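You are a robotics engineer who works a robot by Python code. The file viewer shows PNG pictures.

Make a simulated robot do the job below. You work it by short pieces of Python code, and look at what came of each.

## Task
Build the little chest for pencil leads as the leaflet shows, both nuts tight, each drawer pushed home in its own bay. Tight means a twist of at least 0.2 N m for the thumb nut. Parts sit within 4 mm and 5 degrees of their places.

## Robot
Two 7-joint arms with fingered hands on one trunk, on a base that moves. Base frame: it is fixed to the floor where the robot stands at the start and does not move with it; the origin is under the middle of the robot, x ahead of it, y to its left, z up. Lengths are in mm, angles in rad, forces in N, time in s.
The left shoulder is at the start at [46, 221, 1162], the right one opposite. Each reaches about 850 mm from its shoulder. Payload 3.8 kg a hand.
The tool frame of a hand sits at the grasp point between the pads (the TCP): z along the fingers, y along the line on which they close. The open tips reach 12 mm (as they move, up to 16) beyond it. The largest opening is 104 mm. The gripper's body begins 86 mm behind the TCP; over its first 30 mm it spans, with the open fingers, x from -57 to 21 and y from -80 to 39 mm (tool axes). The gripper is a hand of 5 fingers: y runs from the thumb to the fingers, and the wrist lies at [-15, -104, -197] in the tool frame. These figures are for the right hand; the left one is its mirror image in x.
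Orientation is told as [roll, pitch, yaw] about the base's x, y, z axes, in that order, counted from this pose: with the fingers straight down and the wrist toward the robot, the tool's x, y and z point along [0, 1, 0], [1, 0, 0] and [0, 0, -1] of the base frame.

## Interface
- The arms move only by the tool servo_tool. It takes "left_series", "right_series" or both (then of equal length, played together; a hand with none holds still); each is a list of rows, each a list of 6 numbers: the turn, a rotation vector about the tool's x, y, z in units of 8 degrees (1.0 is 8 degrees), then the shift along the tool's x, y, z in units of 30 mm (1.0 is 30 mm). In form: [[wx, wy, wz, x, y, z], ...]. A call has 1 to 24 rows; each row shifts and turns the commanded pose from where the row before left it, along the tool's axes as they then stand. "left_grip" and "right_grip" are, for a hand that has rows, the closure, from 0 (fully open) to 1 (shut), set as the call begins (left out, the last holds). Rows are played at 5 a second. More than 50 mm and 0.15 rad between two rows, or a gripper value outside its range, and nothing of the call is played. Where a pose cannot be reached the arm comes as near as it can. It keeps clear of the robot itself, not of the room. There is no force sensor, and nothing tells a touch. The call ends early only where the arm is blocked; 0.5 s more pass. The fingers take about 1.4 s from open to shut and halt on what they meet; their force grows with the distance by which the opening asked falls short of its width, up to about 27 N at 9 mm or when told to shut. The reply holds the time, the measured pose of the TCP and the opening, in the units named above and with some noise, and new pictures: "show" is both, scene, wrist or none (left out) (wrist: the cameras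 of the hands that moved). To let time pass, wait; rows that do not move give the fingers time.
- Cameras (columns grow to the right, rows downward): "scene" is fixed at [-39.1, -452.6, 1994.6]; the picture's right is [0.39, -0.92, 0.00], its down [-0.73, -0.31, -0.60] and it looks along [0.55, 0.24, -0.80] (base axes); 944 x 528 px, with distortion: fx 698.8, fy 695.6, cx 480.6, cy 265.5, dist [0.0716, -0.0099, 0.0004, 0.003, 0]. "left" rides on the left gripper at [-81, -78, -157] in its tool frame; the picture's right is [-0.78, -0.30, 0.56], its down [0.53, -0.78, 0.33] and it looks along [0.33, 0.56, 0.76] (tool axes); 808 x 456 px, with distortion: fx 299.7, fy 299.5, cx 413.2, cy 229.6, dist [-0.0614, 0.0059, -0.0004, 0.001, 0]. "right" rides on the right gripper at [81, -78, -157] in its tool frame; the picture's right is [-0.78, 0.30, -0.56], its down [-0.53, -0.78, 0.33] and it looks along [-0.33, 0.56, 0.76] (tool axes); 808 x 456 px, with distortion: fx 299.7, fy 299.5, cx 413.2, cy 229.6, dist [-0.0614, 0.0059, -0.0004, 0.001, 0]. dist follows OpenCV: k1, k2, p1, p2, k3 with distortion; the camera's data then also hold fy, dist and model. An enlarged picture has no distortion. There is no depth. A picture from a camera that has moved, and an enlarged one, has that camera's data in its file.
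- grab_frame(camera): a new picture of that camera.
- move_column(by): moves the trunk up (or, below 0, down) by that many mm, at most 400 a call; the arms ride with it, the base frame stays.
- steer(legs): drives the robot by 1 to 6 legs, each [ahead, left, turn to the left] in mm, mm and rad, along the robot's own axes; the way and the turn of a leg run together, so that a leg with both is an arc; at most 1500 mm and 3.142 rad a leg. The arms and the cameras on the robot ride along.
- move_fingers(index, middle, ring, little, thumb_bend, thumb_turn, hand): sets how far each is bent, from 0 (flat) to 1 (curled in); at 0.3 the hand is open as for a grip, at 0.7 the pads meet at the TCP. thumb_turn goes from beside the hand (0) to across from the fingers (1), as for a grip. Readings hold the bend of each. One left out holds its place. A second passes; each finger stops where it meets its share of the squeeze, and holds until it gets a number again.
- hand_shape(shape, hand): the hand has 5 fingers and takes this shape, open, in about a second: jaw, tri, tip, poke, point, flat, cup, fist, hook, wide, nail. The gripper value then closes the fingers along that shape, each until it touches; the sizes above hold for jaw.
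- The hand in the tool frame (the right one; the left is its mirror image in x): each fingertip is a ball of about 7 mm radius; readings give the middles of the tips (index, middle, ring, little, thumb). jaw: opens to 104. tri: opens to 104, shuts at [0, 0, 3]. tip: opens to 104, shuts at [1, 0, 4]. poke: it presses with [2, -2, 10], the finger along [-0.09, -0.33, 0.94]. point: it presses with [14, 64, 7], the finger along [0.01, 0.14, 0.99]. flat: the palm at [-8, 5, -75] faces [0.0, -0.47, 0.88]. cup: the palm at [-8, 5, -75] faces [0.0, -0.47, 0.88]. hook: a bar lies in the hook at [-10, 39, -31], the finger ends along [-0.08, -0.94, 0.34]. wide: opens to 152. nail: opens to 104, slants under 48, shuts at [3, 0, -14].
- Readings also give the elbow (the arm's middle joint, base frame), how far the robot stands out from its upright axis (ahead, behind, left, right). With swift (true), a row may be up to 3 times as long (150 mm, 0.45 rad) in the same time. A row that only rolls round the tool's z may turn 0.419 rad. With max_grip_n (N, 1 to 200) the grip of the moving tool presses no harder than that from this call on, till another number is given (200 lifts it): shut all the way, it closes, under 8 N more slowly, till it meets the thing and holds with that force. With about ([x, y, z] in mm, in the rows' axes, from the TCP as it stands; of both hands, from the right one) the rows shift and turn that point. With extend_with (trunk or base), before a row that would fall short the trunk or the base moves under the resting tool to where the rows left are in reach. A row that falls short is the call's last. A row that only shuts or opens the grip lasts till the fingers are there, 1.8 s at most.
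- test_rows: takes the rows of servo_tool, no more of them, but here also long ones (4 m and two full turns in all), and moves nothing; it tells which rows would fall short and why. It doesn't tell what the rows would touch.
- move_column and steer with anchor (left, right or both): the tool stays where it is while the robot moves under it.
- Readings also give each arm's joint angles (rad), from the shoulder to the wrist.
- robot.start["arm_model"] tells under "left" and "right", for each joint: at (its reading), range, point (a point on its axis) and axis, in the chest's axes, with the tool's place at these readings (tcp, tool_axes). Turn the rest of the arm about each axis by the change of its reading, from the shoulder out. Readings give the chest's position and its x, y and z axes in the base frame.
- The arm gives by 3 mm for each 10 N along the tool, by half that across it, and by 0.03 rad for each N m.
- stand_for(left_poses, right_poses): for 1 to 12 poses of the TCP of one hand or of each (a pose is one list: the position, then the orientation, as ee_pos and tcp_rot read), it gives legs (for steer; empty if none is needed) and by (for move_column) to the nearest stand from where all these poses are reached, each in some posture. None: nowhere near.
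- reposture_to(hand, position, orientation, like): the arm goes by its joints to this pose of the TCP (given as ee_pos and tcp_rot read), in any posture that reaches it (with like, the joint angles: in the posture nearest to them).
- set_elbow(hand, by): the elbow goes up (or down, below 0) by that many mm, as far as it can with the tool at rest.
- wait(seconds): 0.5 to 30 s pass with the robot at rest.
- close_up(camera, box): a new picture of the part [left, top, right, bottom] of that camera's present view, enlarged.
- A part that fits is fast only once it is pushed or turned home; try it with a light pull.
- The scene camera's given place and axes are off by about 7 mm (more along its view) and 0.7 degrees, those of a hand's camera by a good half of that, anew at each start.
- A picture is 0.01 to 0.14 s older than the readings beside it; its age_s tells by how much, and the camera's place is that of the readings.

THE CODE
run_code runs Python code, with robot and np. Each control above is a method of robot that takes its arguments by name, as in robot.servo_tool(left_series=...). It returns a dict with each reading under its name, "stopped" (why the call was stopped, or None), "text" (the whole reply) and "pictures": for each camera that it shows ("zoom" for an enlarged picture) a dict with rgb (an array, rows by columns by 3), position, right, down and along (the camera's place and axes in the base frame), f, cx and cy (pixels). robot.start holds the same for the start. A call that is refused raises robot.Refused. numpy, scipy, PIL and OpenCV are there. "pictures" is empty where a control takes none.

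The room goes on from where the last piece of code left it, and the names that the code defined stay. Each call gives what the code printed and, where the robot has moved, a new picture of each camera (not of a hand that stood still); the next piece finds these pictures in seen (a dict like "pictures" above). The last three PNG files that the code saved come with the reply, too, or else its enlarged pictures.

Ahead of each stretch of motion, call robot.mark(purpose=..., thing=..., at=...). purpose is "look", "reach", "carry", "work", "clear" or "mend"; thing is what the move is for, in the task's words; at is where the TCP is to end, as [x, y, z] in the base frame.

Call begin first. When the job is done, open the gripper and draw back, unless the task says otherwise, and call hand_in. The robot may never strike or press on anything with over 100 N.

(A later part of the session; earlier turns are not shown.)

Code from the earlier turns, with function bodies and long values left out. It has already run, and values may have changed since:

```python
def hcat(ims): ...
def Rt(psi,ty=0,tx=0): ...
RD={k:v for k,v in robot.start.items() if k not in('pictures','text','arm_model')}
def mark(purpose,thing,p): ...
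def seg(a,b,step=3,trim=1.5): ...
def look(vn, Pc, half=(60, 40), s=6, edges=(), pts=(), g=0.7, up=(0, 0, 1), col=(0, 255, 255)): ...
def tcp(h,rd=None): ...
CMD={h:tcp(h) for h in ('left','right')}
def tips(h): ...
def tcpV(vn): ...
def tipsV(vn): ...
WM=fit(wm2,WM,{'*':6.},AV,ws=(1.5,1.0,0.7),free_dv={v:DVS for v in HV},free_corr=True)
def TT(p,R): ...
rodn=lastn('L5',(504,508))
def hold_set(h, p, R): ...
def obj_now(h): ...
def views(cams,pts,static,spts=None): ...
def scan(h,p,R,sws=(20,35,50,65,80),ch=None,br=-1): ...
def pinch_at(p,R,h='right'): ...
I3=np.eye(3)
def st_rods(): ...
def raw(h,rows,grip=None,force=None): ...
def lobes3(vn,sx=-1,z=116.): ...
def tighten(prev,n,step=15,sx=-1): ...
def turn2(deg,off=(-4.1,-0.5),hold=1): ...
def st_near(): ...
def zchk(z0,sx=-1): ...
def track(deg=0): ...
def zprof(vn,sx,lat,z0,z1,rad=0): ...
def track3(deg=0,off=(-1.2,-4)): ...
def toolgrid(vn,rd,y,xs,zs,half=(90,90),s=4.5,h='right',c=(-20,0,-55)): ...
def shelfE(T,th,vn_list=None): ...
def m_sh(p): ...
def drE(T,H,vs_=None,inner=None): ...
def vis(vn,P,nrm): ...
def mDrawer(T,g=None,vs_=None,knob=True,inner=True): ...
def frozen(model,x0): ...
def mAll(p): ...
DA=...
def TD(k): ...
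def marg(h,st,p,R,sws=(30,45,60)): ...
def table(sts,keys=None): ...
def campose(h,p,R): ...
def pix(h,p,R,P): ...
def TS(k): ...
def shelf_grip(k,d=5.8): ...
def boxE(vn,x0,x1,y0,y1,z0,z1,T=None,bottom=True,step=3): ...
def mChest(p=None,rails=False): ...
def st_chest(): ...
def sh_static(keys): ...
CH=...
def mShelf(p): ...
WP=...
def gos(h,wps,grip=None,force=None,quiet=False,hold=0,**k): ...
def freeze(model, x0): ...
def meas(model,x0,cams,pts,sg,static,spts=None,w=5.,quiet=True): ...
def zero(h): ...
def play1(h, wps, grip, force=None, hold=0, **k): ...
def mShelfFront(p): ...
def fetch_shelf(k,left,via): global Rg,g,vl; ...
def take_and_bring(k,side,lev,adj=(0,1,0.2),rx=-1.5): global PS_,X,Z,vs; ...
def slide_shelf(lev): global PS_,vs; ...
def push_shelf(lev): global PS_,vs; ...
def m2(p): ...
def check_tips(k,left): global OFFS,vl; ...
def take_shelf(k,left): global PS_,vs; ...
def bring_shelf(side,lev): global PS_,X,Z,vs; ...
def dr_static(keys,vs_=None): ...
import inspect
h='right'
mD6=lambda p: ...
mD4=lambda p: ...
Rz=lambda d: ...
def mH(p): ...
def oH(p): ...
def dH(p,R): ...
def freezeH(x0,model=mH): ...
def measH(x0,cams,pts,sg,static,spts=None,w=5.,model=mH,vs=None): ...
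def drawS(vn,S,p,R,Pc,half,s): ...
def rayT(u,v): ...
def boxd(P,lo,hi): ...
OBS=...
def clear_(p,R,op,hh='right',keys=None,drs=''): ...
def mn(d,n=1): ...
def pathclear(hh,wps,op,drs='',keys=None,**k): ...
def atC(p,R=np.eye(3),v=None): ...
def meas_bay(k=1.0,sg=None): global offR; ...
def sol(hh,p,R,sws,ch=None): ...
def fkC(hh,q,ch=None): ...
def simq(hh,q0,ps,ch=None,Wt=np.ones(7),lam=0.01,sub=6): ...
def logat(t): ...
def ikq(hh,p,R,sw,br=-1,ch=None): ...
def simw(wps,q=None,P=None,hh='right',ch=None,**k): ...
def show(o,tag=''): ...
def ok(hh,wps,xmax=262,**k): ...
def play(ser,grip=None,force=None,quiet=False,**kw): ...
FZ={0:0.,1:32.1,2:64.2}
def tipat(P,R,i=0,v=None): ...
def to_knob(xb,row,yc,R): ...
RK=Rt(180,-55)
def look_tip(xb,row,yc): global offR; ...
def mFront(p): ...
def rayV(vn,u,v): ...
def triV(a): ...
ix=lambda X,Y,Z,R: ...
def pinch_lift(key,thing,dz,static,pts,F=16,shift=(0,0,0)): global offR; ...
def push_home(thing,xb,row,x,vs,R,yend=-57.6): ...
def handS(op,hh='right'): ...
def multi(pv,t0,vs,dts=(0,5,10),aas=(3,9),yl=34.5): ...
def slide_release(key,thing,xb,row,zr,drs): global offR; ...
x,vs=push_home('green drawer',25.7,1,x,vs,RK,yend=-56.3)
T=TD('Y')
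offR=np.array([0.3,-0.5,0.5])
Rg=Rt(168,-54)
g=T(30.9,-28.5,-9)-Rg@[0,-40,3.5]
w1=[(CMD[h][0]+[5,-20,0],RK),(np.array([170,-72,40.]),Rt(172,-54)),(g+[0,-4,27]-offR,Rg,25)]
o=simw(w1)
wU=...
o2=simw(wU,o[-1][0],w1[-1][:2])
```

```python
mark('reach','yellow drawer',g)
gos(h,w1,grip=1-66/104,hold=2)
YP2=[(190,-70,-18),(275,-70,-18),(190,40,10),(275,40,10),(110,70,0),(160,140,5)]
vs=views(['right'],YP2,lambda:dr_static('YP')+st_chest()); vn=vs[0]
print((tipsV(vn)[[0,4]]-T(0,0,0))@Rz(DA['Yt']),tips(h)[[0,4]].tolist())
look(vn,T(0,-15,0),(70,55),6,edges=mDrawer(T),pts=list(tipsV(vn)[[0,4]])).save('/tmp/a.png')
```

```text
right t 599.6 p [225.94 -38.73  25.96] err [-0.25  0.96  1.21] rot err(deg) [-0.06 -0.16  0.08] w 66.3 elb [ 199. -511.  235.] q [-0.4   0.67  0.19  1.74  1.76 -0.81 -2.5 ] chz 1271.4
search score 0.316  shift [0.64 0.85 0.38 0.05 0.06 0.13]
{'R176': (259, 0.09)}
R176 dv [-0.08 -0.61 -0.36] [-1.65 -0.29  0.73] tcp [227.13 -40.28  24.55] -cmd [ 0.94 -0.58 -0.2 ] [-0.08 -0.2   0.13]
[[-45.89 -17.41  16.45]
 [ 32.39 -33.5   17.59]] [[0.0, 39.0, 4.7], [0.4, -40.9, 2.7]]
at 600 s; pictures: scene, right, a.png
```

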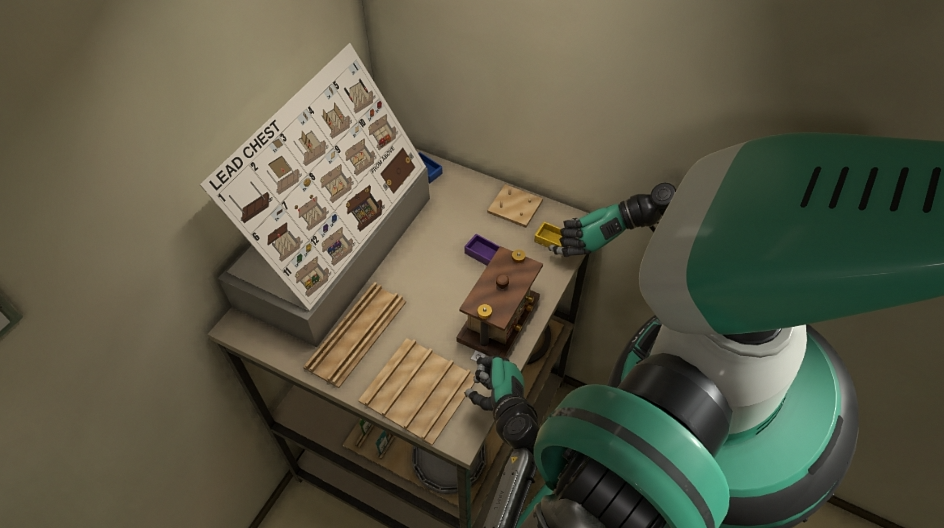

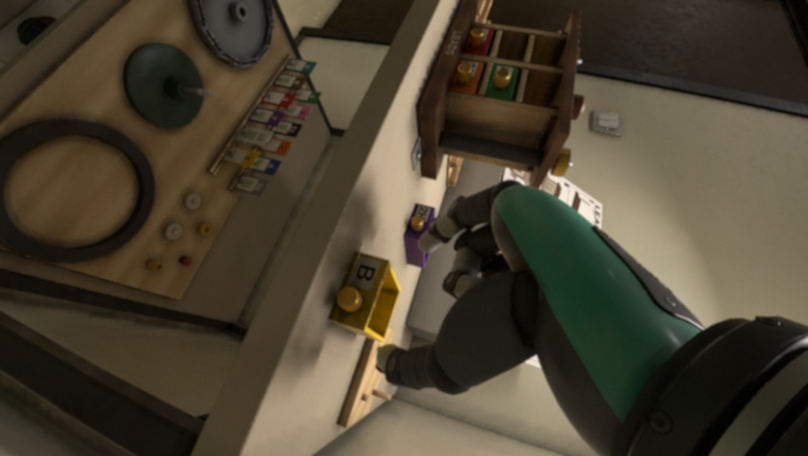

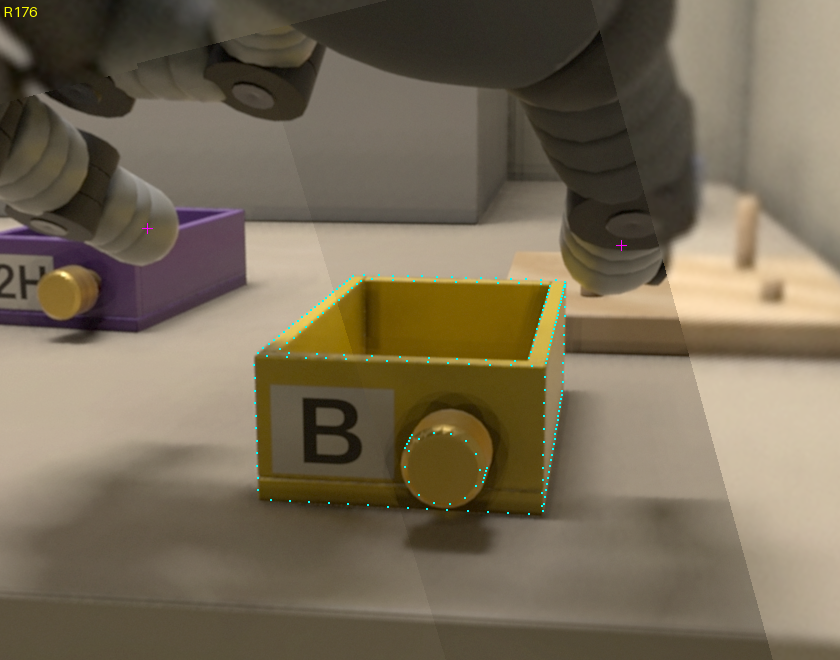

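```python
offR=tcpV(vn)[0]-CMD[h][0]
g2=CMD[h][0]+Rz(DA['Yt'])@[-1.2,5.2,-26.2]
gos(h,[(g2+[0.6,-0.5,9],Rg,18),(g2,Rg,9)],hold=1)
raw(h,[[0]*6],1,16); print(tips(h)[[0,4]].tolist(),RD[h+'_gripper_width'])
p=np.array([231,-12,5.])
x,vs=measH(dict(x=232,y=-12,z=5.2,t=-8,a=0,b=0),['right','scene'],YP2,dict(x=3,y=2,z=0.5,t=4,a=0.5,b=1.5),lambda:dr_static('P')+st_chest(),spts=[p+[-60,-60,0],p+[60,60,0]],w=7)
hcat([look(v,oH(x)[0],(70,55),5,edges=mH(x)) for v in vs]).save('/tmp/a.png')
p,R=oH(x); print(((tipsV(vs[0])-p)@R)[[0,4]])
```

```text
right t 600.8 p [224.31 -34.34  -0.64] err [-0.82  0.12  0.81] rot err(deg) [-0.06 -0.16  0.08] w 66.3 elb [ 193. -501.  225.] q [-0.34  0.64  0.14  1.64  1.78 -0.8  -2.58] chz 1270.8
[[0.1, 25.0, 3.9], [0.5, -29.0, 3.1]] 37.9
R177 dv [-0.13 -0.45 -0.8 ] [-0.33 -0.32  0.18] tcp [225.75 -34.28  -1.53] -cmd [ 0.62  0.19 -0.09] [-0.05 -0.26  0.1 ]
{'R177': (290, 0.14), 'S177': (306, 0.11)}
{'x': 229.31, 'y': -11.75, 'z': 5.45, 't': -7.03, 'a': 0.13, 'b': -0.12} {'x': 0.18, 'y': 0.13, 'z': 0.2, 't': 0.2, 'a': 0.16, 'b': 0.25}
[[-25.58 -17.82  -9.41]
 [ 28.15 -23.29  -9.12]]
at 603 s; pictures: scene, right, a.png
```

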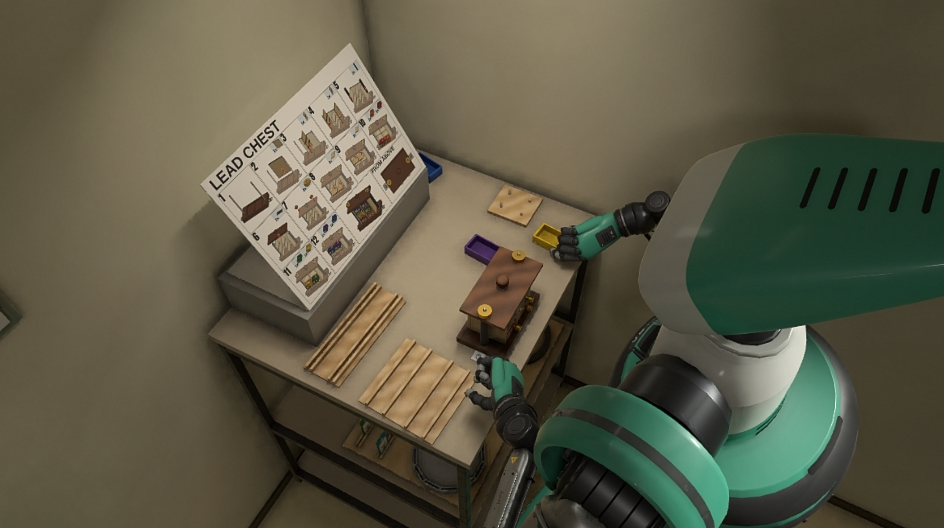

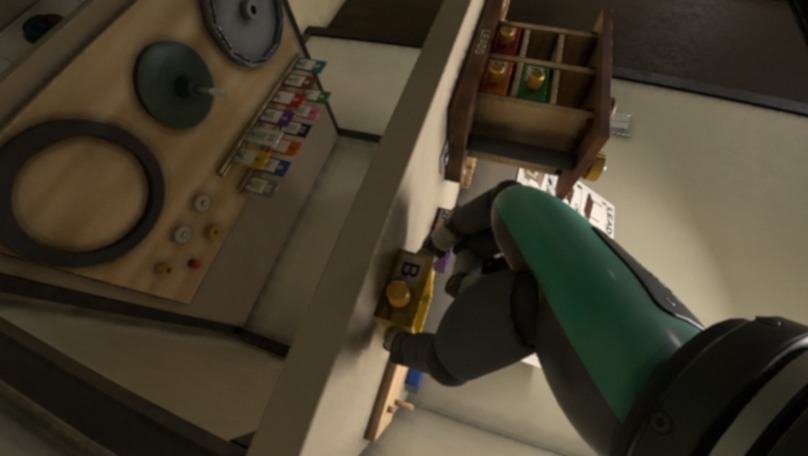

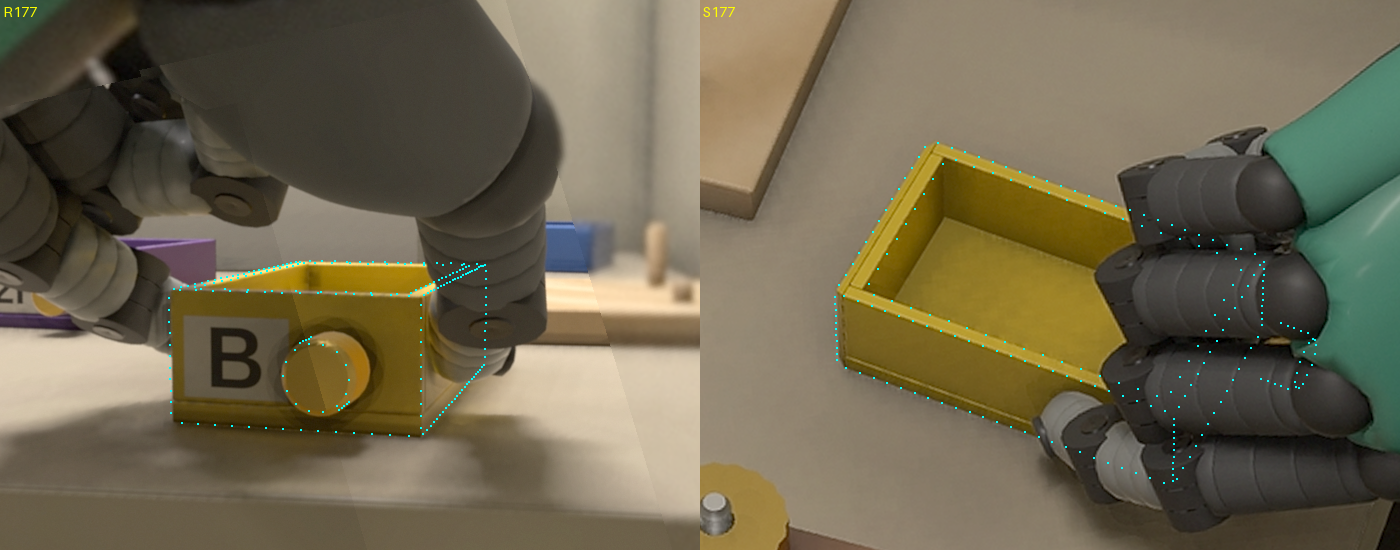

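```python
offR=tcpV(vs[0])[0]-CMD[h][0]; hold_set(h,p-offR,R)
c1=CMD[h][0]+[-10,-6,26]; mark('carry','yellow drawer',c1)
gos(h,[(CMD[h][0]+[0,0,6],Rg,8),(c1,Rg,16)],hold=2,blend=3)
p,R=obj_now(h); x0=dH(p+offR,R)
x,vs=measH(x0,[h,'scene'],list(YP2)+[p+[-30,-55,-25],p+[30,-55,5]],dict(x=2,y=2,z=3,t=3,a=3,b=2.5),lambda:dr_static('P')+st_chest(),spts=[p+[-60,-60,0],p+[60,60,0]])
hcat([look(v,oH(x)[0],(70,55),5,edges=mH(x)) for v in vs]).save('/tmp/a.png')
p,R=oH(x); print('tips',((tipsV(vs[0])-p)@R)[[0,4]].round(1).tolist(),tips(h)[[0,4]].tolist())
offR=tcpV(vs[0])[0]-CMD[h][0]; hold_set(h,p-offR,R)
wps=[atC((160,-80,48),Rz(-6)),atC((65,-102,55),Rz(-3)),atC((-23,-98,55.6),I3),atC((-26.1,-82,55.6),I3,14)]
print(pathclear(h,wps,40,'OR')); show(simw(wps+[atC((-26.1,-30,55.6))]))
```

```text
right t 603.9 p [214.3  -40.    24.96] err [-0.83  0.46  0.41] rot err(deg) [-0.2  -0.25  0.08] w 38.0 elb [ 201. -516.  237.] q [-0.42  0.67  0.18  1.77  1.75 -0.78 -2.48] chz 1270.8
R178 dv [-1.09 -0.55 -0.94] [-0.54 -0.06  0.91] tcp [215.99 -41.84  24.34] -cmd [ 0.86 -1.38 -0.22] [-0.12 -0.23  0.08]
{'R178': (268, 0.14), 'S178': (289, 0.11)}
{'x': 219.71, 'y': -18.04, 'z': 30.46, 't': -7.28, 'a': -1.38, 'b': 0.21} {'x': 0.19, 'y': 0.15, 'z': 0.22, 't': 0.22, 'a': 0.18, 'b': 0.26}
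tips [[-25.3, -18.8, -9.2], [28.4, -24.0, -8.7]] [[0.1, 25.0, 3.9], [0.5, -29.0, 3.1]]
9 rows; table 36 wall 40 body 55 lid 56
 [-0.5   0.36 -0.18  2.19  0.97 -0.7  -2.07] elb [ 102. -540.  201.] maxX 193 min margin 0.21 j4 min|j6| 0.55
at 604 s; pictures: scene, right, a.png
```

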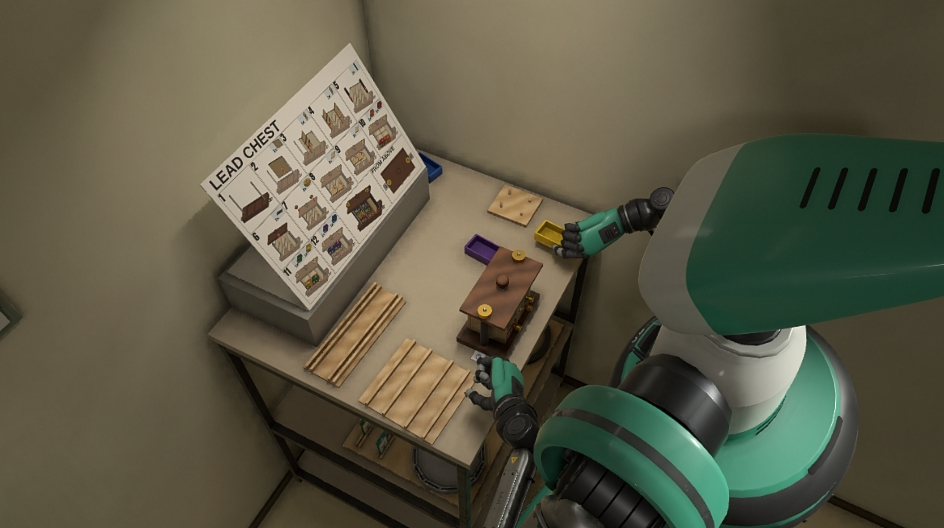

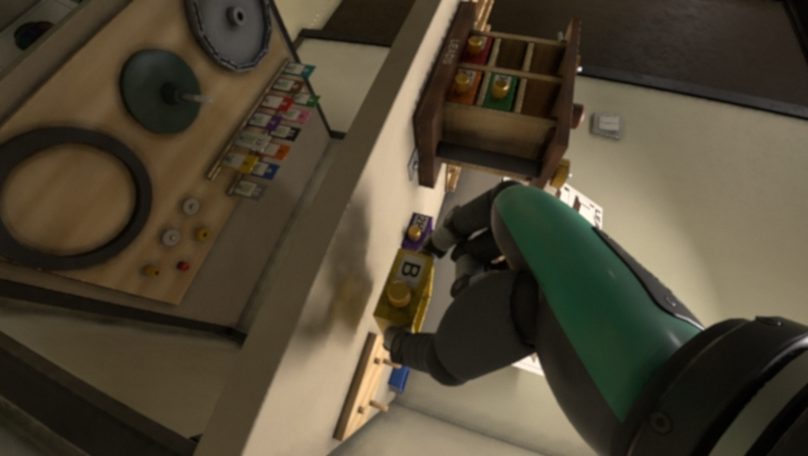

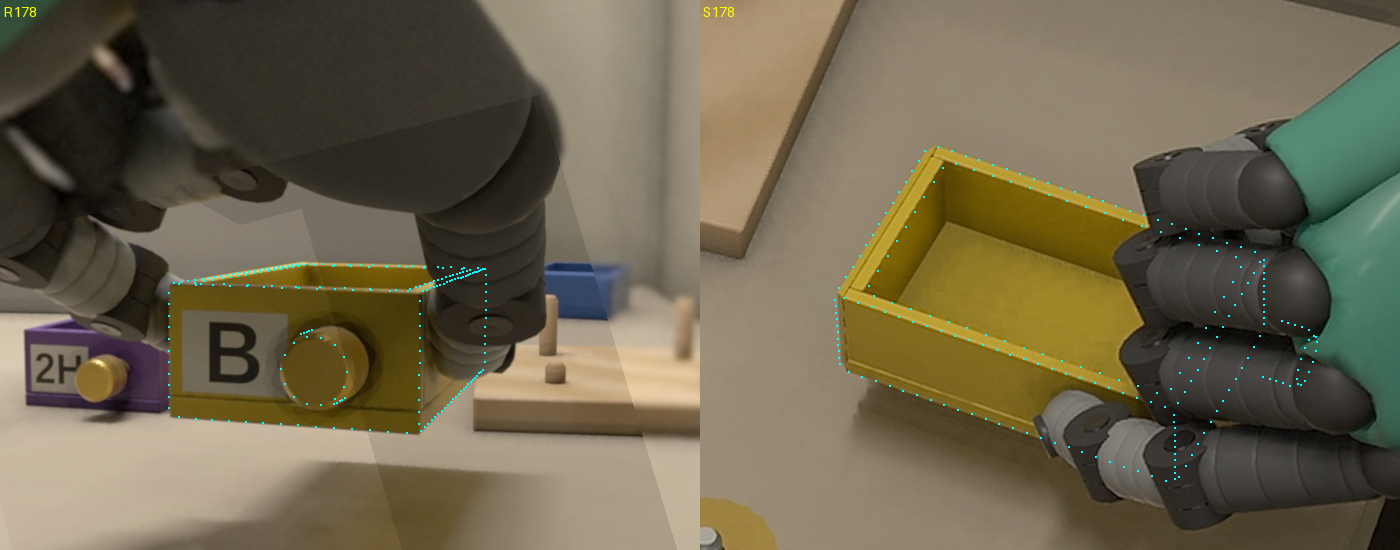

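```python
mark('carry','yellow drawer',wps[-1][0]+[0,52,0])
gos(h,wps,hold=3)
x,vs=meas_bay(sg=dict(x=2,y=2,z=2.5,t=2,a=3,b=2))
```

```text
right t 606.4 p [ -27.69 -104.11   49.86] err [-0.09  0.44  0.75] rot err(deg) [-0.1  -0.01  0.25] w 37.6 elb [ 116. -587.  238.] q [-0.7   0.44 -0.14  2.29  1.05 -0.59 -2.15] chz 1270.9
R179 dv [ 0.72 -0.73 -0.29] [-1.14 -1.44 -0.94] tcp [ -26.8  -104.64   49.84] -cmd [ 0.81 -0.09  0.73] [-0.08 -0.14  0.28]
L179 dv [0.02 0.06 1.57] [ 0.56 -0.28 -0.1 ] tcp [-184.36  -39.71   51.71] -cmd [ 0.64 -1.71 -0.29] [ 0.45 -0.2   0.2 ]
{'R179': (523, 0.13), 'L179': (573, 0.15), 'S179': (563, 0.26)}
{'x': -26.42, 'y': -81.28, 'z': 56.42, 't': -0.15, 'a': -0.47, 'b': -0.03} {'x': 0.1, 'y': 0.12, 'z': 0.1, 't': 0.17, 'a': 0.12, 'b': 0.19}
back bottom L [-48.36 -44.31  33.1 ] R [ -4.26 -44.43  33.13] back top [-26.32 -44.18  56.12] front top [ -26.52 -118.38   56.72]
tips [[-25.0, -18.3, -9.1], [27.7, -22.9, -8.0]] w 37.6
at 606 s; pictures: scene, right, a.png
```

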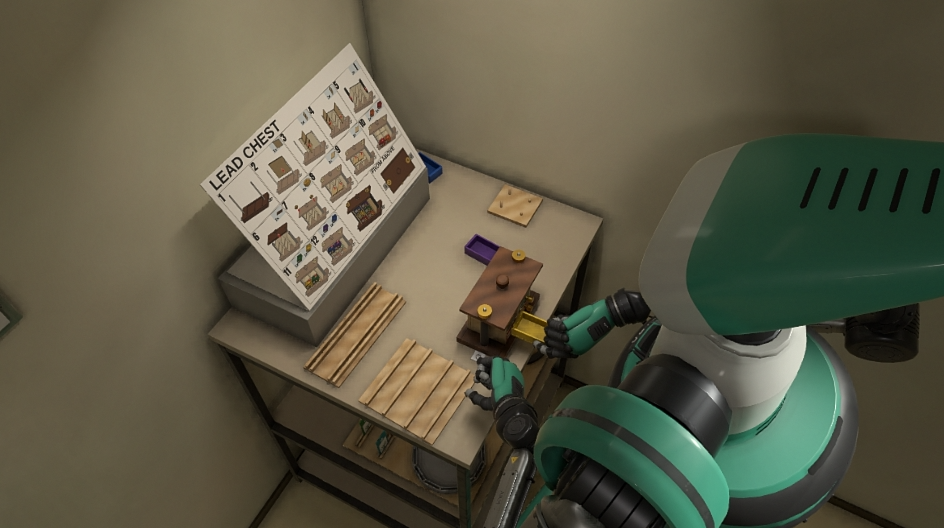

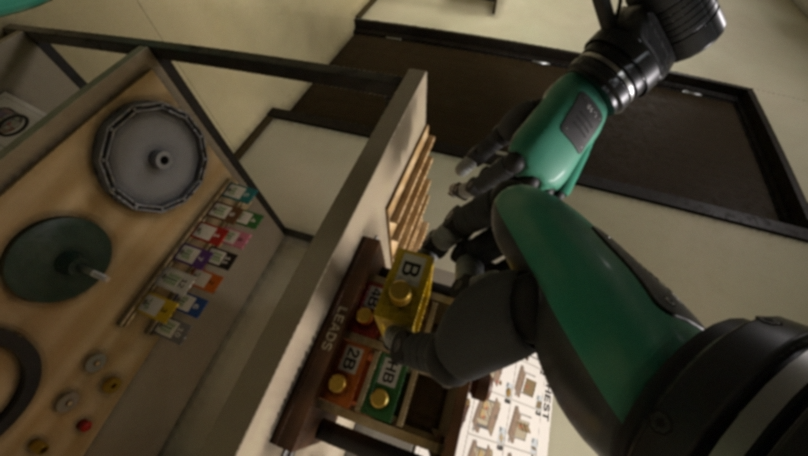

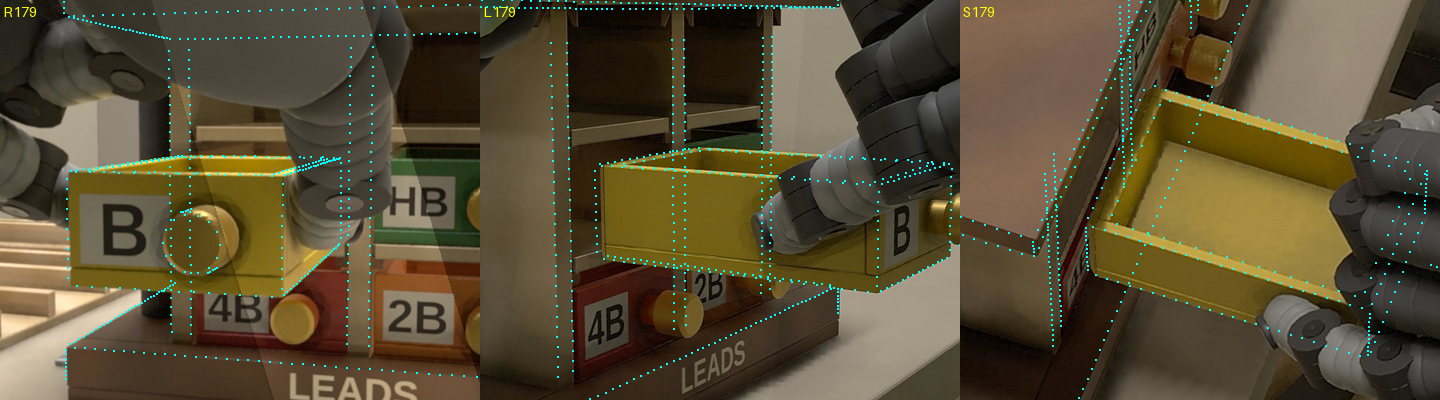

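```python
wB=[atC((-26.1,-78,55.9),I3,3),atC((-26.1,-67,55.9),I3,4)]
gos(h,wB,hold=1,blend=1)
x,vs=meas_bay(sg=dict(x=1.5,y=3,z=2,t=2,a=2,b=2))
```

```text
right t 607.5 p [-28.04 -90.1   50.16] err [-0.81  0.12  1.76] rot err(deg) [-0.16  0.16  0.04] w 37.4 elb [ 115. -573.  226.] q [-0.65  0.43 -0.16  2.26  1.05 -0.6  -2.14] chz 1270.9
R180 dv [-1.38 -0.76 -0.15] [-1.03 -2.13  0.24] tcp [-26.24 -91.2   49.53] -cmd [ 0.98 -0.99  1.13] [-0.17  0.08  0.09]
L180 dv [-0.07 -0.05  1.43] [ 0.45 -1.06 -0.42] tcp [-184.41  -39.55   51.59] -cmd [ 0.59 -1.55 -0.41] [ 0.44 -0.23  0.18]
{'R180': (515, 0.13), 'L180': (574, 0.14), 'S180': (520, 0.26)}
{'x': -25.86, 'y': -68.08, 'z': 56.32, 't': -0.04, 'a': -0.18, 'b': 0.06} {'x': 0.1, 'y': 0.13, 'z': 0.09, 't': 0.18, 'a': 0.12, 'b': 0.19}
back bottom L [-47.91 -31.04  33.23] R [ -3.81 -31.07  33.18] back top [-25.83 -30.98  56.2 ] front top [ -25.89 -105.18   56.44]
tips [[-25.1, -18.0, -9.2], [27.6, -22.7, -8.2]] w 37.4
at 608 s; pictures: scene, right, a.png
```

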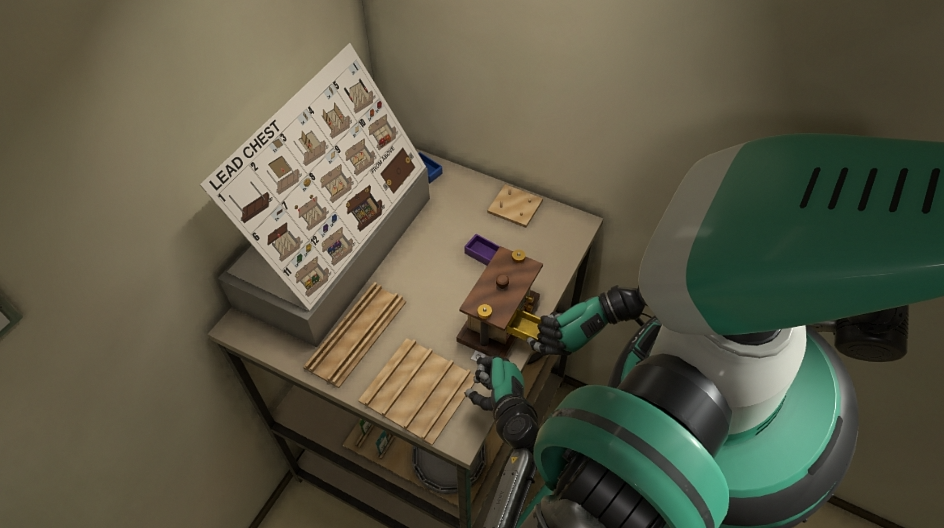

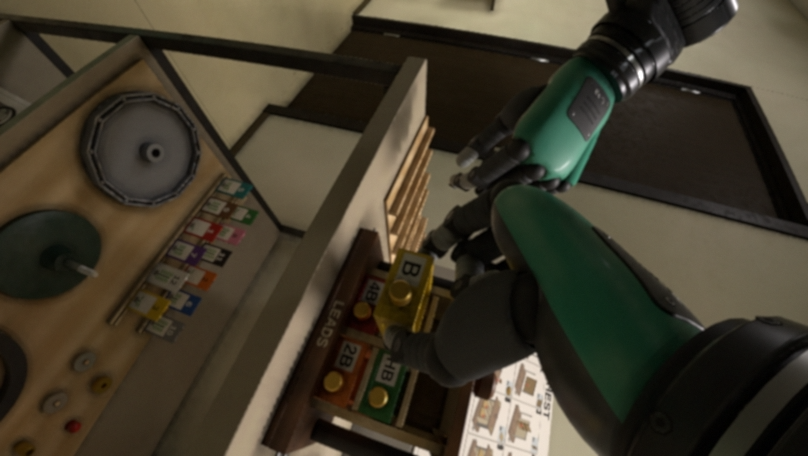

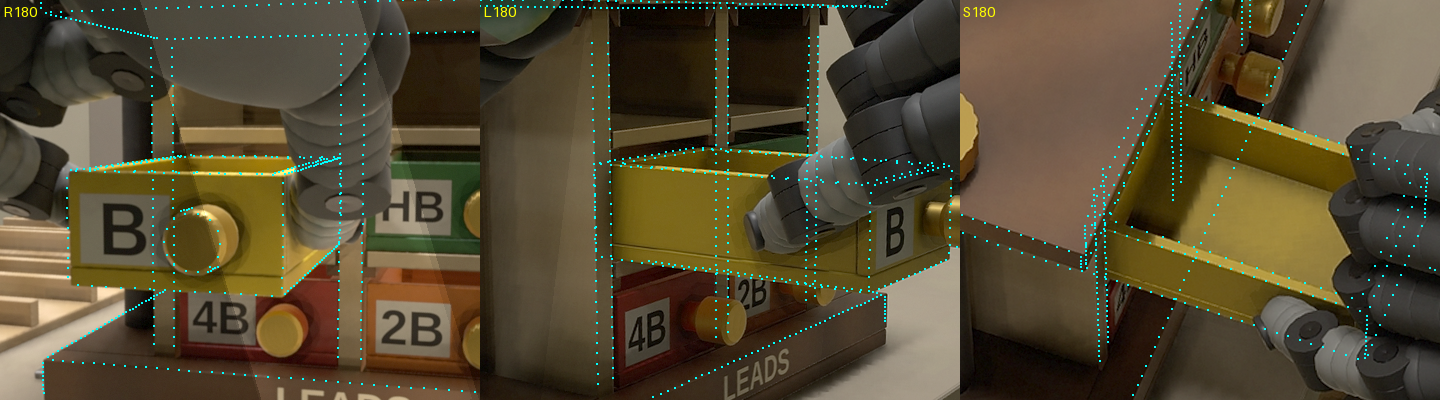

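```python
def look_tip(xb,row,yc,sa=0.7):
    global offR
    x0=dict(x=xb,y=yc,z=FZ[row]+23.2,t=0,a=0,b=0); p=np.array([xb,yc,FZ[row]+23.])
    x,vs=measH(x0,['right','left'],list(WP)+[p+[-30,-75,-25],p+[50,-75,5]],dict(x=0.7,y=2.5,z=0.7,t=0.7,a=2.5 if yc<-23 else sa,b=0.3),st_chest,model=mFront)
    vh=[v for v in vs if v[0]==h[0].upper()][0]; offR=tcpV(vh)[0]-CMD[h][0]; p,R=oH(x); tp=tipsV(vh)[0]
    print('knob end',TT(p,R)(9,-52.2,-11.3),'front Y',TT(p,R)(0,-37.1,-11)[1].round(2),'index',tp)
    hcat([look(v,p+[0,-40,-10],(50,40),6,edges=mFront(x)+st_chest(),pts=[tp]) for v in vs]).save('/tmp/a.png'); return x,vs
x,vs=slide_release('Y','yellow drawer',-26.1,1,55.7,'')
```

```text
yc -30.0 body 3 lid 7 nut 72
right t 608.7 p [-27.53 -51.25  49.56] err [-0.08  0.86  1.85] rot err(deg) [-0.34  0.1   0.  ] w 37.4 elb [ 110. -539.  205.] q [-0.5   0.39 -0.19  2.17  1.   -0.67 -2.08] chz 1271.0
5 rows; body 16 lid 16 base 39 table 53 at home: body 12 lid 12
right t 611.7 p [ 15.76 -95.15  47.56] err [0.71 0.18 2.88] rot err(deg) [0.   0.23 0.17] w 50.7 elb [ 158. -568.  242.] q [-0.64  0.57 -0.04  2.2   1.36 -0.66 -2.31] chz 1271.5
R181 dv [-0.1  -1.16 -1.  ] [-0.35 -0.41 -1.25] tcp [ 16.3  -95.75  45.94] -cmd [ 1.25 -0.43  1.25] [-0.05  0.01  0.02]
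L181 dv [0.08 0.09 1.27] [ 0.67 -0.29 -0.18] tcp [-184.22  -39.47   51.42] -cmd [ 0.78 -1.47 -0.58] [ 0.45 -0.19  0.19]
{'R181': (477, 0.15), 'L181': (500, 0.13)}
{'x': -25.62, 'y': -28.29, 'z': 54.84, 't': -0.24, 'a': -0.59, 'b': 0.12} {'x': 0.34, 'y': 0.23, 'z': 0.41, 't': 0.38, 'a': 0.59, 'b': 0.25}
knob end [-16.86 -80.64  44.06] front Y -65.5 index [-16.81 -92.1   44.19]
at 612 s; pictures: scene, right, a.png
```

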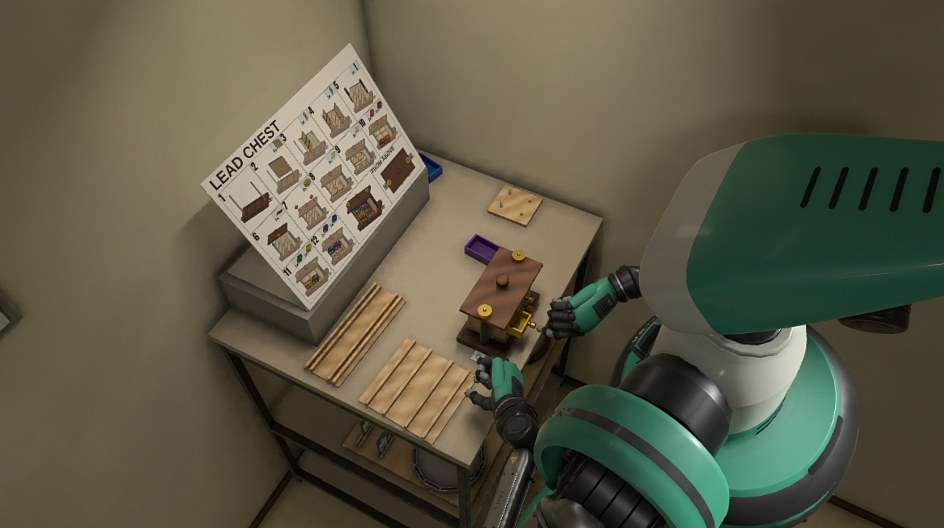

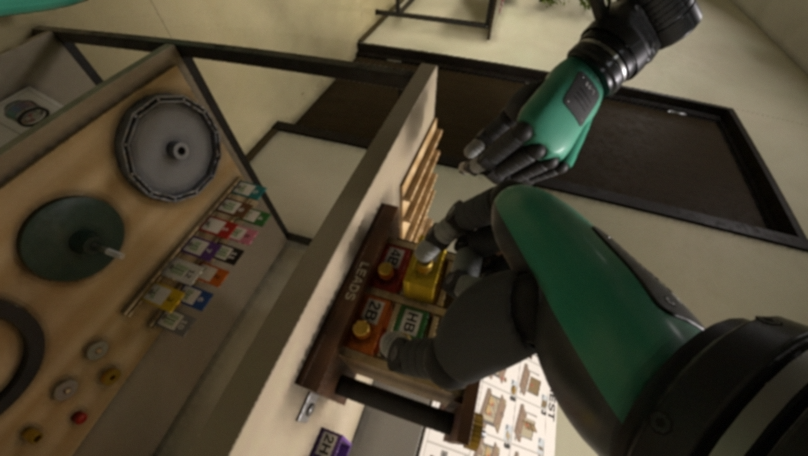

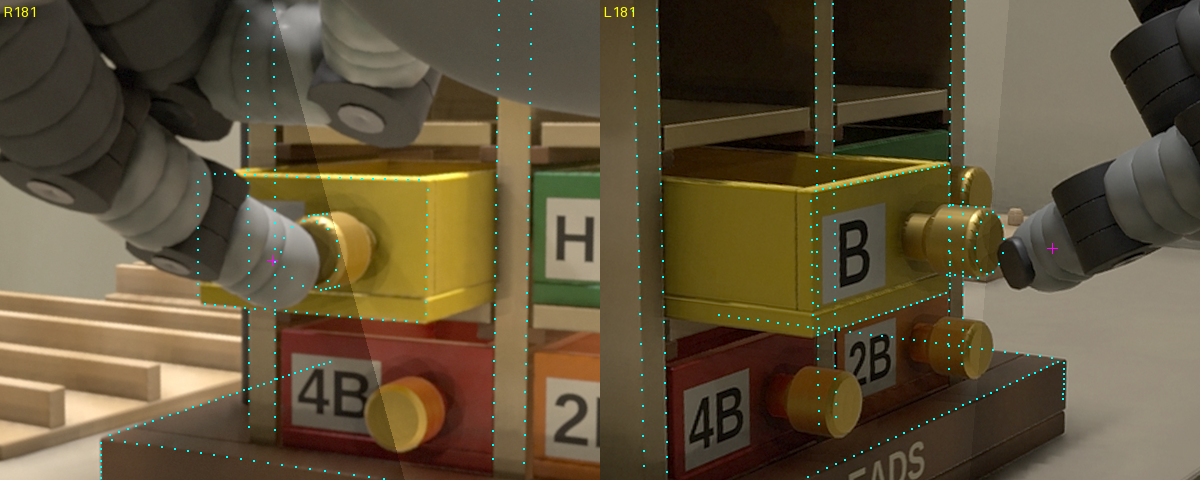

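```python
x,vs=push_home('yellow drawer',-26.1,1,x,vs,RK,yend=-56.3)
```

```text
right t 613.4 p [ 13.96 -61.59  46.06] err [-1.04 -2.06  1.81] rot err(deg) [-0.28  0.17  0.51] w 50.8 elb [ 154. -536.  222.] q [-0.49  0.55 -0.1   2.13  1.31 -0.71 -2.23] chz 1270.8
R182 dv [ 0.19 -1.3   0.24] [-0.2  -1.21 -0.6 ] tcp [ 15.21 -62.94  45.79] -cmd [ 0.21 -3.41  1.54] [-0.1   0.07  0.31]
L182 dv [-0.84  1.06  0.09] [0.16 0.55 0.04] tcp [-184.24  -40.67   51.98] -cmd [ 0.76 -2.67 -0.02] [ 0.51 -0.17  0.19]
{'R182': (478, 0.13), 'L182': (468, 0.15)}
{'x': -25.52, 'y': 0.39, 'z': 56.37, 't': -1.05, 'a': 0.2, 'b': -0.14} {'x': 0.35, 'y': 0.22, 'z': 0.33, 't': 0.39, 'a': 0.47, 'b': 0.25}
knob end [-17.45 -51.93  44.91] front Y -36.67 index [-17.12 -60.13  43.26]
at 613 s; pictures: scene, right, a.png
```

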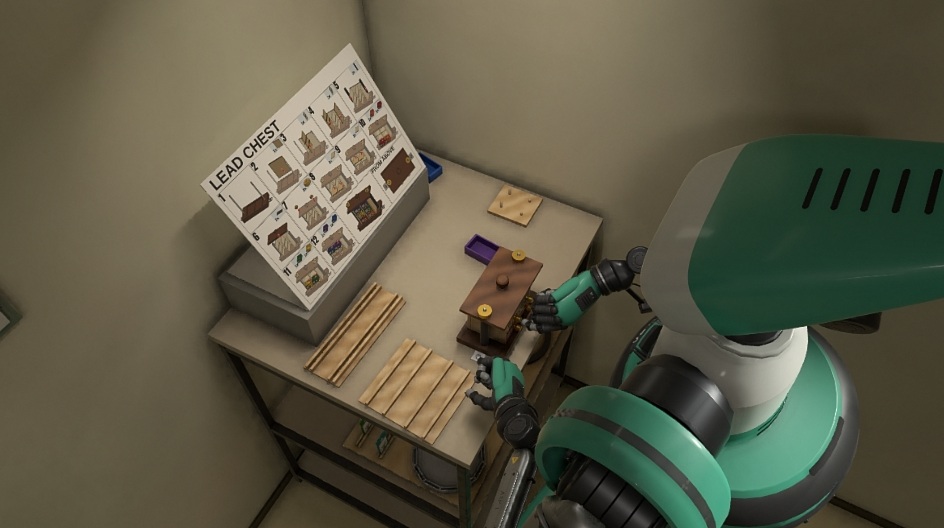

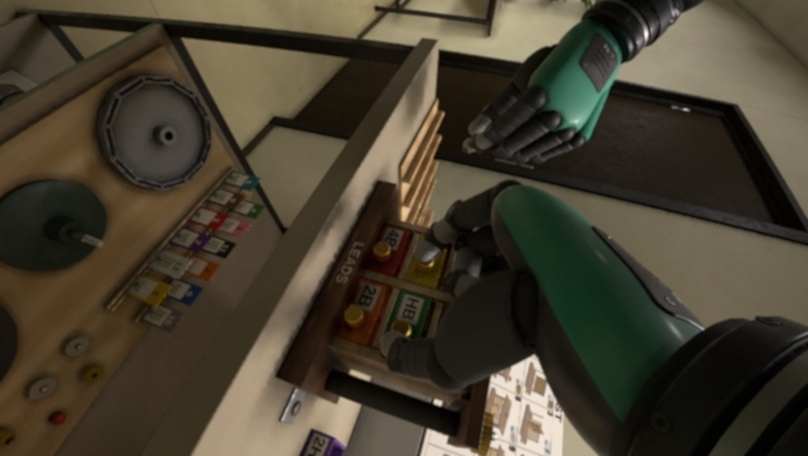

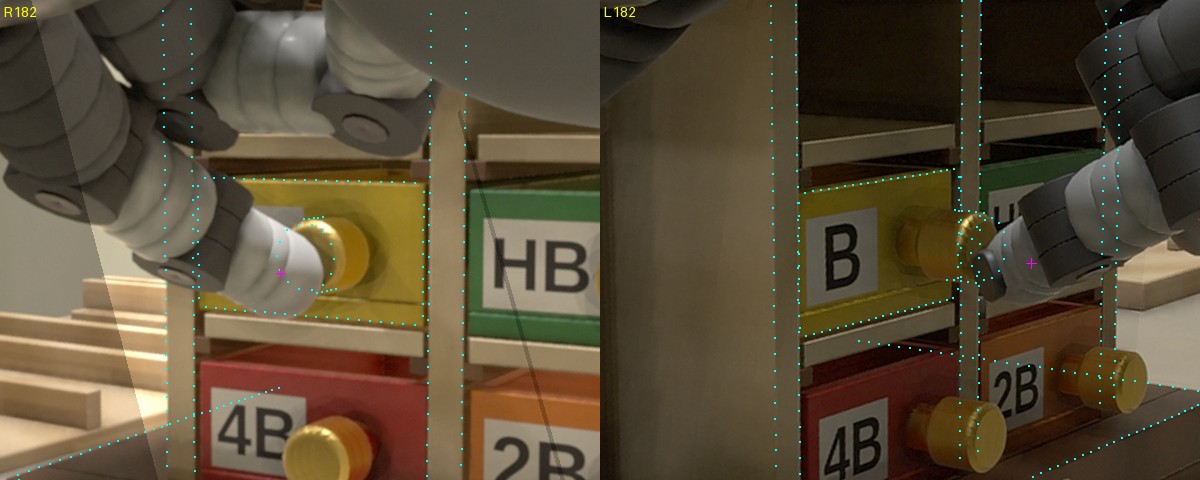

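```python
DA.update(Yx=-25.6,Yy=0.6,Yt=0); T=TD('P'); OBS['base']=((-83.7,-47.7,-18),(83.7,54,0)); OBS['sleeve']=((59,-8,0),(75,8,95))
for ps_ in (172.8,177):
  for tl in (48,52,55):
    Rg=Rt(ps_,-tl); g=pinch_at(T(0,-27.5,-9),Rg)
    print(ps_,tl,' | '.join(mn(clear_(g+d,Rg,54),3) for d in ([0,0,0],[0,0,12],[0,0,24],[12,0,30])))
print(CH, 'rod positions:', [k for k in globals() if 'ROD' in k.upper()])
```

```text
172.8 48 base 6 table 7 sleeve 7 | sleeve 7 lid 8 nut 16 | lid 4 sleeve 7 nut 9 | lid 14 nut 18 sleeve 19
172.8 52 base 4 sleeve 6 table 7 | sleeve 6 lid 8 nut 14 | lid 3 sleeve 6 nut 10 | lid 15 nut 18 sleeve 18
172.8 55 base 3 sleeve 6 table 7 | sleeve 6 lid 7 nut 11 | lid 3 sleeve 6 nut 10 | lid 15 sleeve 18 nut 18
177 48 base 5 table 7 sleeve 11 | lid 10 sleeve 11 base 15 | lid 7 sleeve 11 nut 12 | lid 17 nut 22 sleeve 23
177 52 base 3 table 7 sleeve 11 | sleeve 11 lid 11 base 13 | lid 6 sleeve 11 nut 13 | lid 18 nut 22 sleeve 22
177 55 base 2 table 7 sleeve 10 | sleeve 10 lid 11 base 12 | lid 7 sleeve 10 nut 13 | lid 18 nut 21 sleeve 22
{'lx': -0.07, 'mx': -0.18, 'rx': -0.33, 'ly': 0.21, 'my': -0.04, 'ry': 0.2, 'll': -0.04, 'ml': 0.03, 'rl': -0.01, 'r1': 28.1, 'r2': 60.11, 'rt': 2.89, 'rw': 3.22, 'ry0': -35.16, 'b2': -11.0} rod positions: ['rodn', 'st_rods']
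at 613 s; pictures: none, as the robot has not moved
```

```python
vv='R178'; 
look(vv,(70,0,45),(45,70),5,pts=[(59,0,50),(75,0,50),(67,0,50),(69.5,0,126)],edges=[seg((75*np.cos(0),0,5),(75,0,90),3)]).save('/tmp/a.png')
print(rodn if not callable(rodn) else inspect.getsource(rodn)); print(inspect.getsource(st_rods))
offR=np.array([0.5,-0.5,0.5])
Rg=Rt(174,-48); g=pinch_at(T(0,-27.5,-8),Rg); gP=g.copy()
w1=[(CMD[h][0]+[5,-20,0],RK),(np.array([165,-80,48.]),Rt(177,-52)),(np.array([165,25,38.]),Rg),(g+[7,-5,26]-offR,Rg,20)]
o=simw(w1); show(o); print(pathclear(h,w1,52,'P'))
wU=[(g,Rg),(g+[25,-8,30],Rg),(np.array([165,-100,75.]),Rt(177,-49)),(np.array([26,-118,82.]),Rt(181,-49)),(np.array([26,-50,82.]),Rt(181,-49))]
o2=simw(wU,o[-1][0],w1[-1][:2]); show(o2)
```

```text
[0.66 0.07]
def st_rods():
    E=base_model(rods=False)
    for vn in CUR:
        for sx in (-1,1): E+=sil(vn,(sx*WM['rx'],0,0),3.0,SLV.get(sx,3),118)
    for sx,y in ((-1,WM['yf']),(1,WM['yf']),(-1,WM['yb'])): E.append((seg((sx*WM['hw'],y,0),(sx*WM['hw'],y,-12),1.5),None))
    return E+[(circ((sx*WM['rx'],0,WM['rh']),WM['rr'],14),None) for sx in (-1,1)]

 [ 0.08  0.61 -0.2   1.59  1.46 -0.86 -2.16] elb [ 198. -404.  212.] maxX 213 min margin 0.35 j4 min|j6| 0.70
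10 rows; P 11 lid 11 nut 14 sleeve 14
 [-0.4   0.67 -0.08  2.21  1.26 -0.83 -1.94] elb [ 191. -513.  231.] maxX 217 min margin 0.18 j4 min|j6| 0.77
at 613 s; pictures: a.png
```

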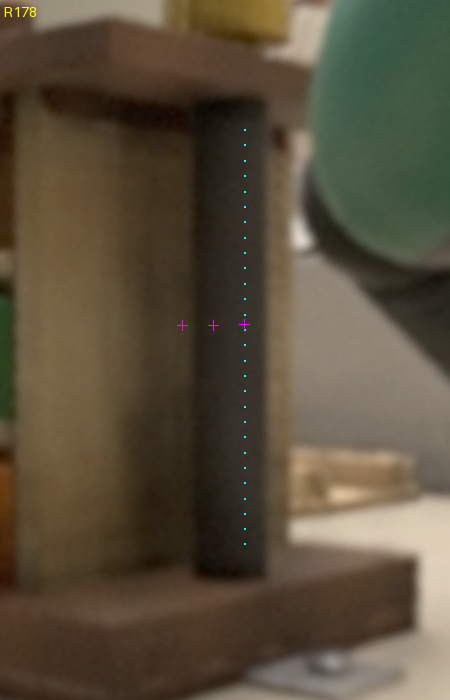

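```python
print(WM['rx']); rx=WM['rx']
OBS['sleeve']=((rx-7,-7,0),(rx+7,7,95)); OBS['nut']=((rx-16,-16,103),(rx+16,16,118))
Rg=Rt(176,-48); g=pinch_at(T(0,-27.5,-8),Rg); gP=g.copy()
print(' | '.join(mn(clear_(g+d,Rg,52),3) for d in ([0,0,0],[0,0,12],[0,0,20],[7,-5,26])))
w1=[(CMD[h][0]+[5,-20,0],RK),(np.array([165,-80,48.]),Rt(177,-52)),(np.array([165,25,38.]),Rg),(g+[7,-5,26]-offR,Rg,20)]
print(pathclear(h,w1,52,'P'))
mark('reach','purple drawer',g)
gos(h,w1,hold=2)
PP=[(100,50,-18),(170,50,-18),(100,150,10),(170,150,10)]+list(WP)
vs=views(['right'],PP,lambda:dr_static('P')+st_chest()); vn=vs[0]
print((tipsV(vn)[[0,4]]-T(0,0,0))@Rz(DA['Pt']),tips(h)[[0,4]].tolist())
look(vn,T(0,-15,0),(70,55),6,edges=mDrawer(T),pts=list(tipsV(vn)[[0,4]])).save('/tmp/a.png')
```

```text
70.94
base 6 sleeve 8 table 8 | sleeve 8 lid 9 nut 15 | lid 6 sleeve 8 nut 10 | lid 13 nut 13 sleeve 14
10 rows; P 11 lid 12 nut 13 sleeve 13
right t 615.9 p [135.46  70.43  26.46] err [-1.37 -0.21  0.91] rot err(deg) [0.2  0.16 0.1 ] w 50.8 elb [ 198. -400.  215.] q [ 0.1   0.62 -0.2   1.57  1.49 -0.88 -2.2 ] chz 1271.3
search score 0.271  shift [ 0.18  1.22 -0.67  0.03  0.06  0.02]
{'R183': (429, 0.13)}
R183 dv [-0.11 -1.25  0.48] [-0.38 -0.67  0.37] tcp [137.67  69.6   26.26] -cmd [ 0.84 -1.03  0.71] [0.11 0.16 0.07]
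[[-25.7  -33.62  19.18]
 [ 41.15 -30.76  18.93]] [[-0.3, 33.2, 3.3], [0.4, -33.7, 2.6]]
at 616 s; pictures: scene, right, a.png
```

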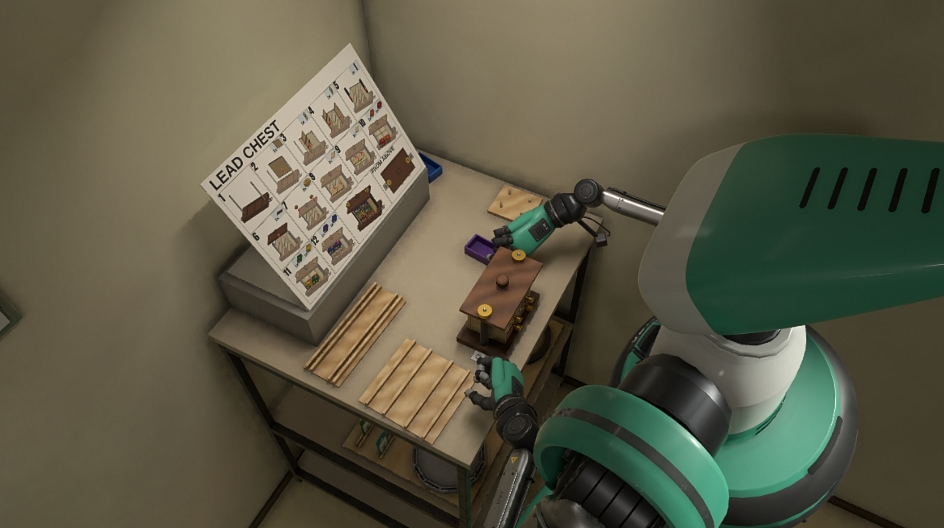

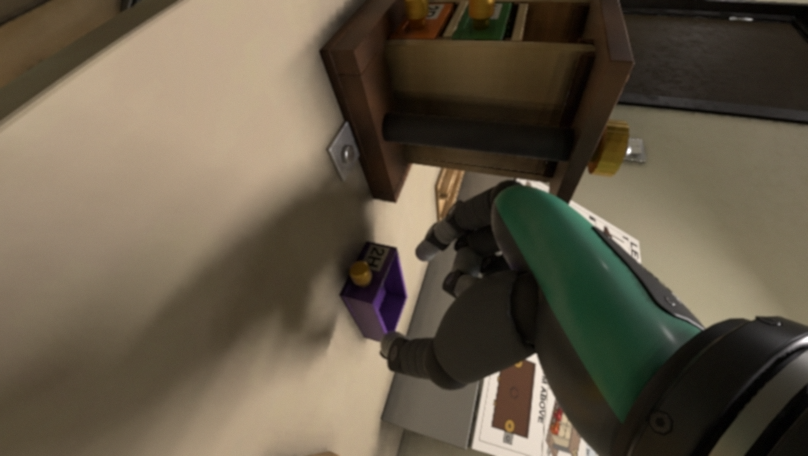

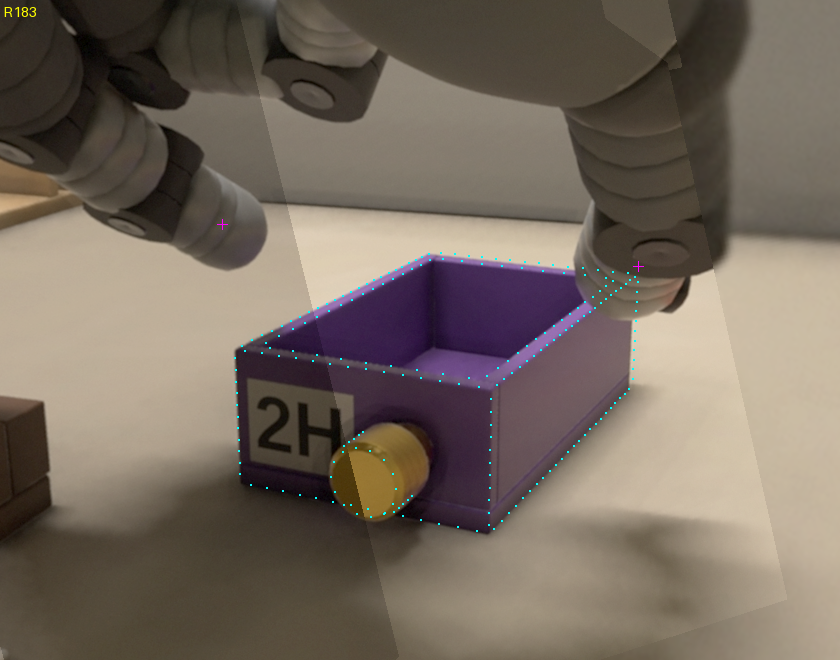

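```python
offR=tcpV(vn)[0]-CMD[h][0]
g2=CMD[h][0]+Rz(DA['Pt'])@[-6.8,5.0,-27.3]
gos(h,[(g2+[0,0,16],Rg,12),(g2,Rg,8)],hold=1,blend=5)
x,vs=pinch_lift('P','purple drawer',20,st_chest,PP,shift=(22,-4,0))
```

```text
right t 617.1 p [129.91  76.23  -0.34] err [-0.8  -0.22  1.41] rot err(deg) [0.2  0.16 0.1 ] w 50.8 elb [ 189. -386.  205.] q [ 0.12  0.56 -0.23  1.47  1.5  -0.86 -2.28] chz 1271.3
[[0.5, 25.7, 3.7], [0.0, -27.6, 3.2]] 37.8
right t 619.6 p [153.33  72.77  19.36] err [0.62 0.32 1.11] rot err(deg) [0.2  0.16 0.1 ] w 37.9 elb [ 198. -392.  214.] q [ 0.12  0.61 -0.19  1.5   1.53 -0.9  -2.27] chz 1271.3
R184 dv [-0.87 -1.11 -0.42] [ 0.21 -0.03  0.5 ] tcp [153.65  71.28  18.43] -cmd [ 0.94 -1.17  0.18] [0.05 0.22 0.07]
{'R184': (395, 0.15), 'S184': (238, 0.15)}
{'x': 156.28, 'y': 99.92, 'z': 24.63, 't': -6.47, 'a': -1.62, 'b': -0.27} {'x': 0.16, 'y': 0.17, 'z': 0.2, 't': 0.21, 'a': 0.16, 'b': 0.25}
tips [[-25.2, -27.2, -9.5], [28.1, -24.9, -9.2]] [[0.5, 25.7, 3.7], [0.0, -27.6, 3.2]]
at 620 s; pictures: scene, right, a.png
```

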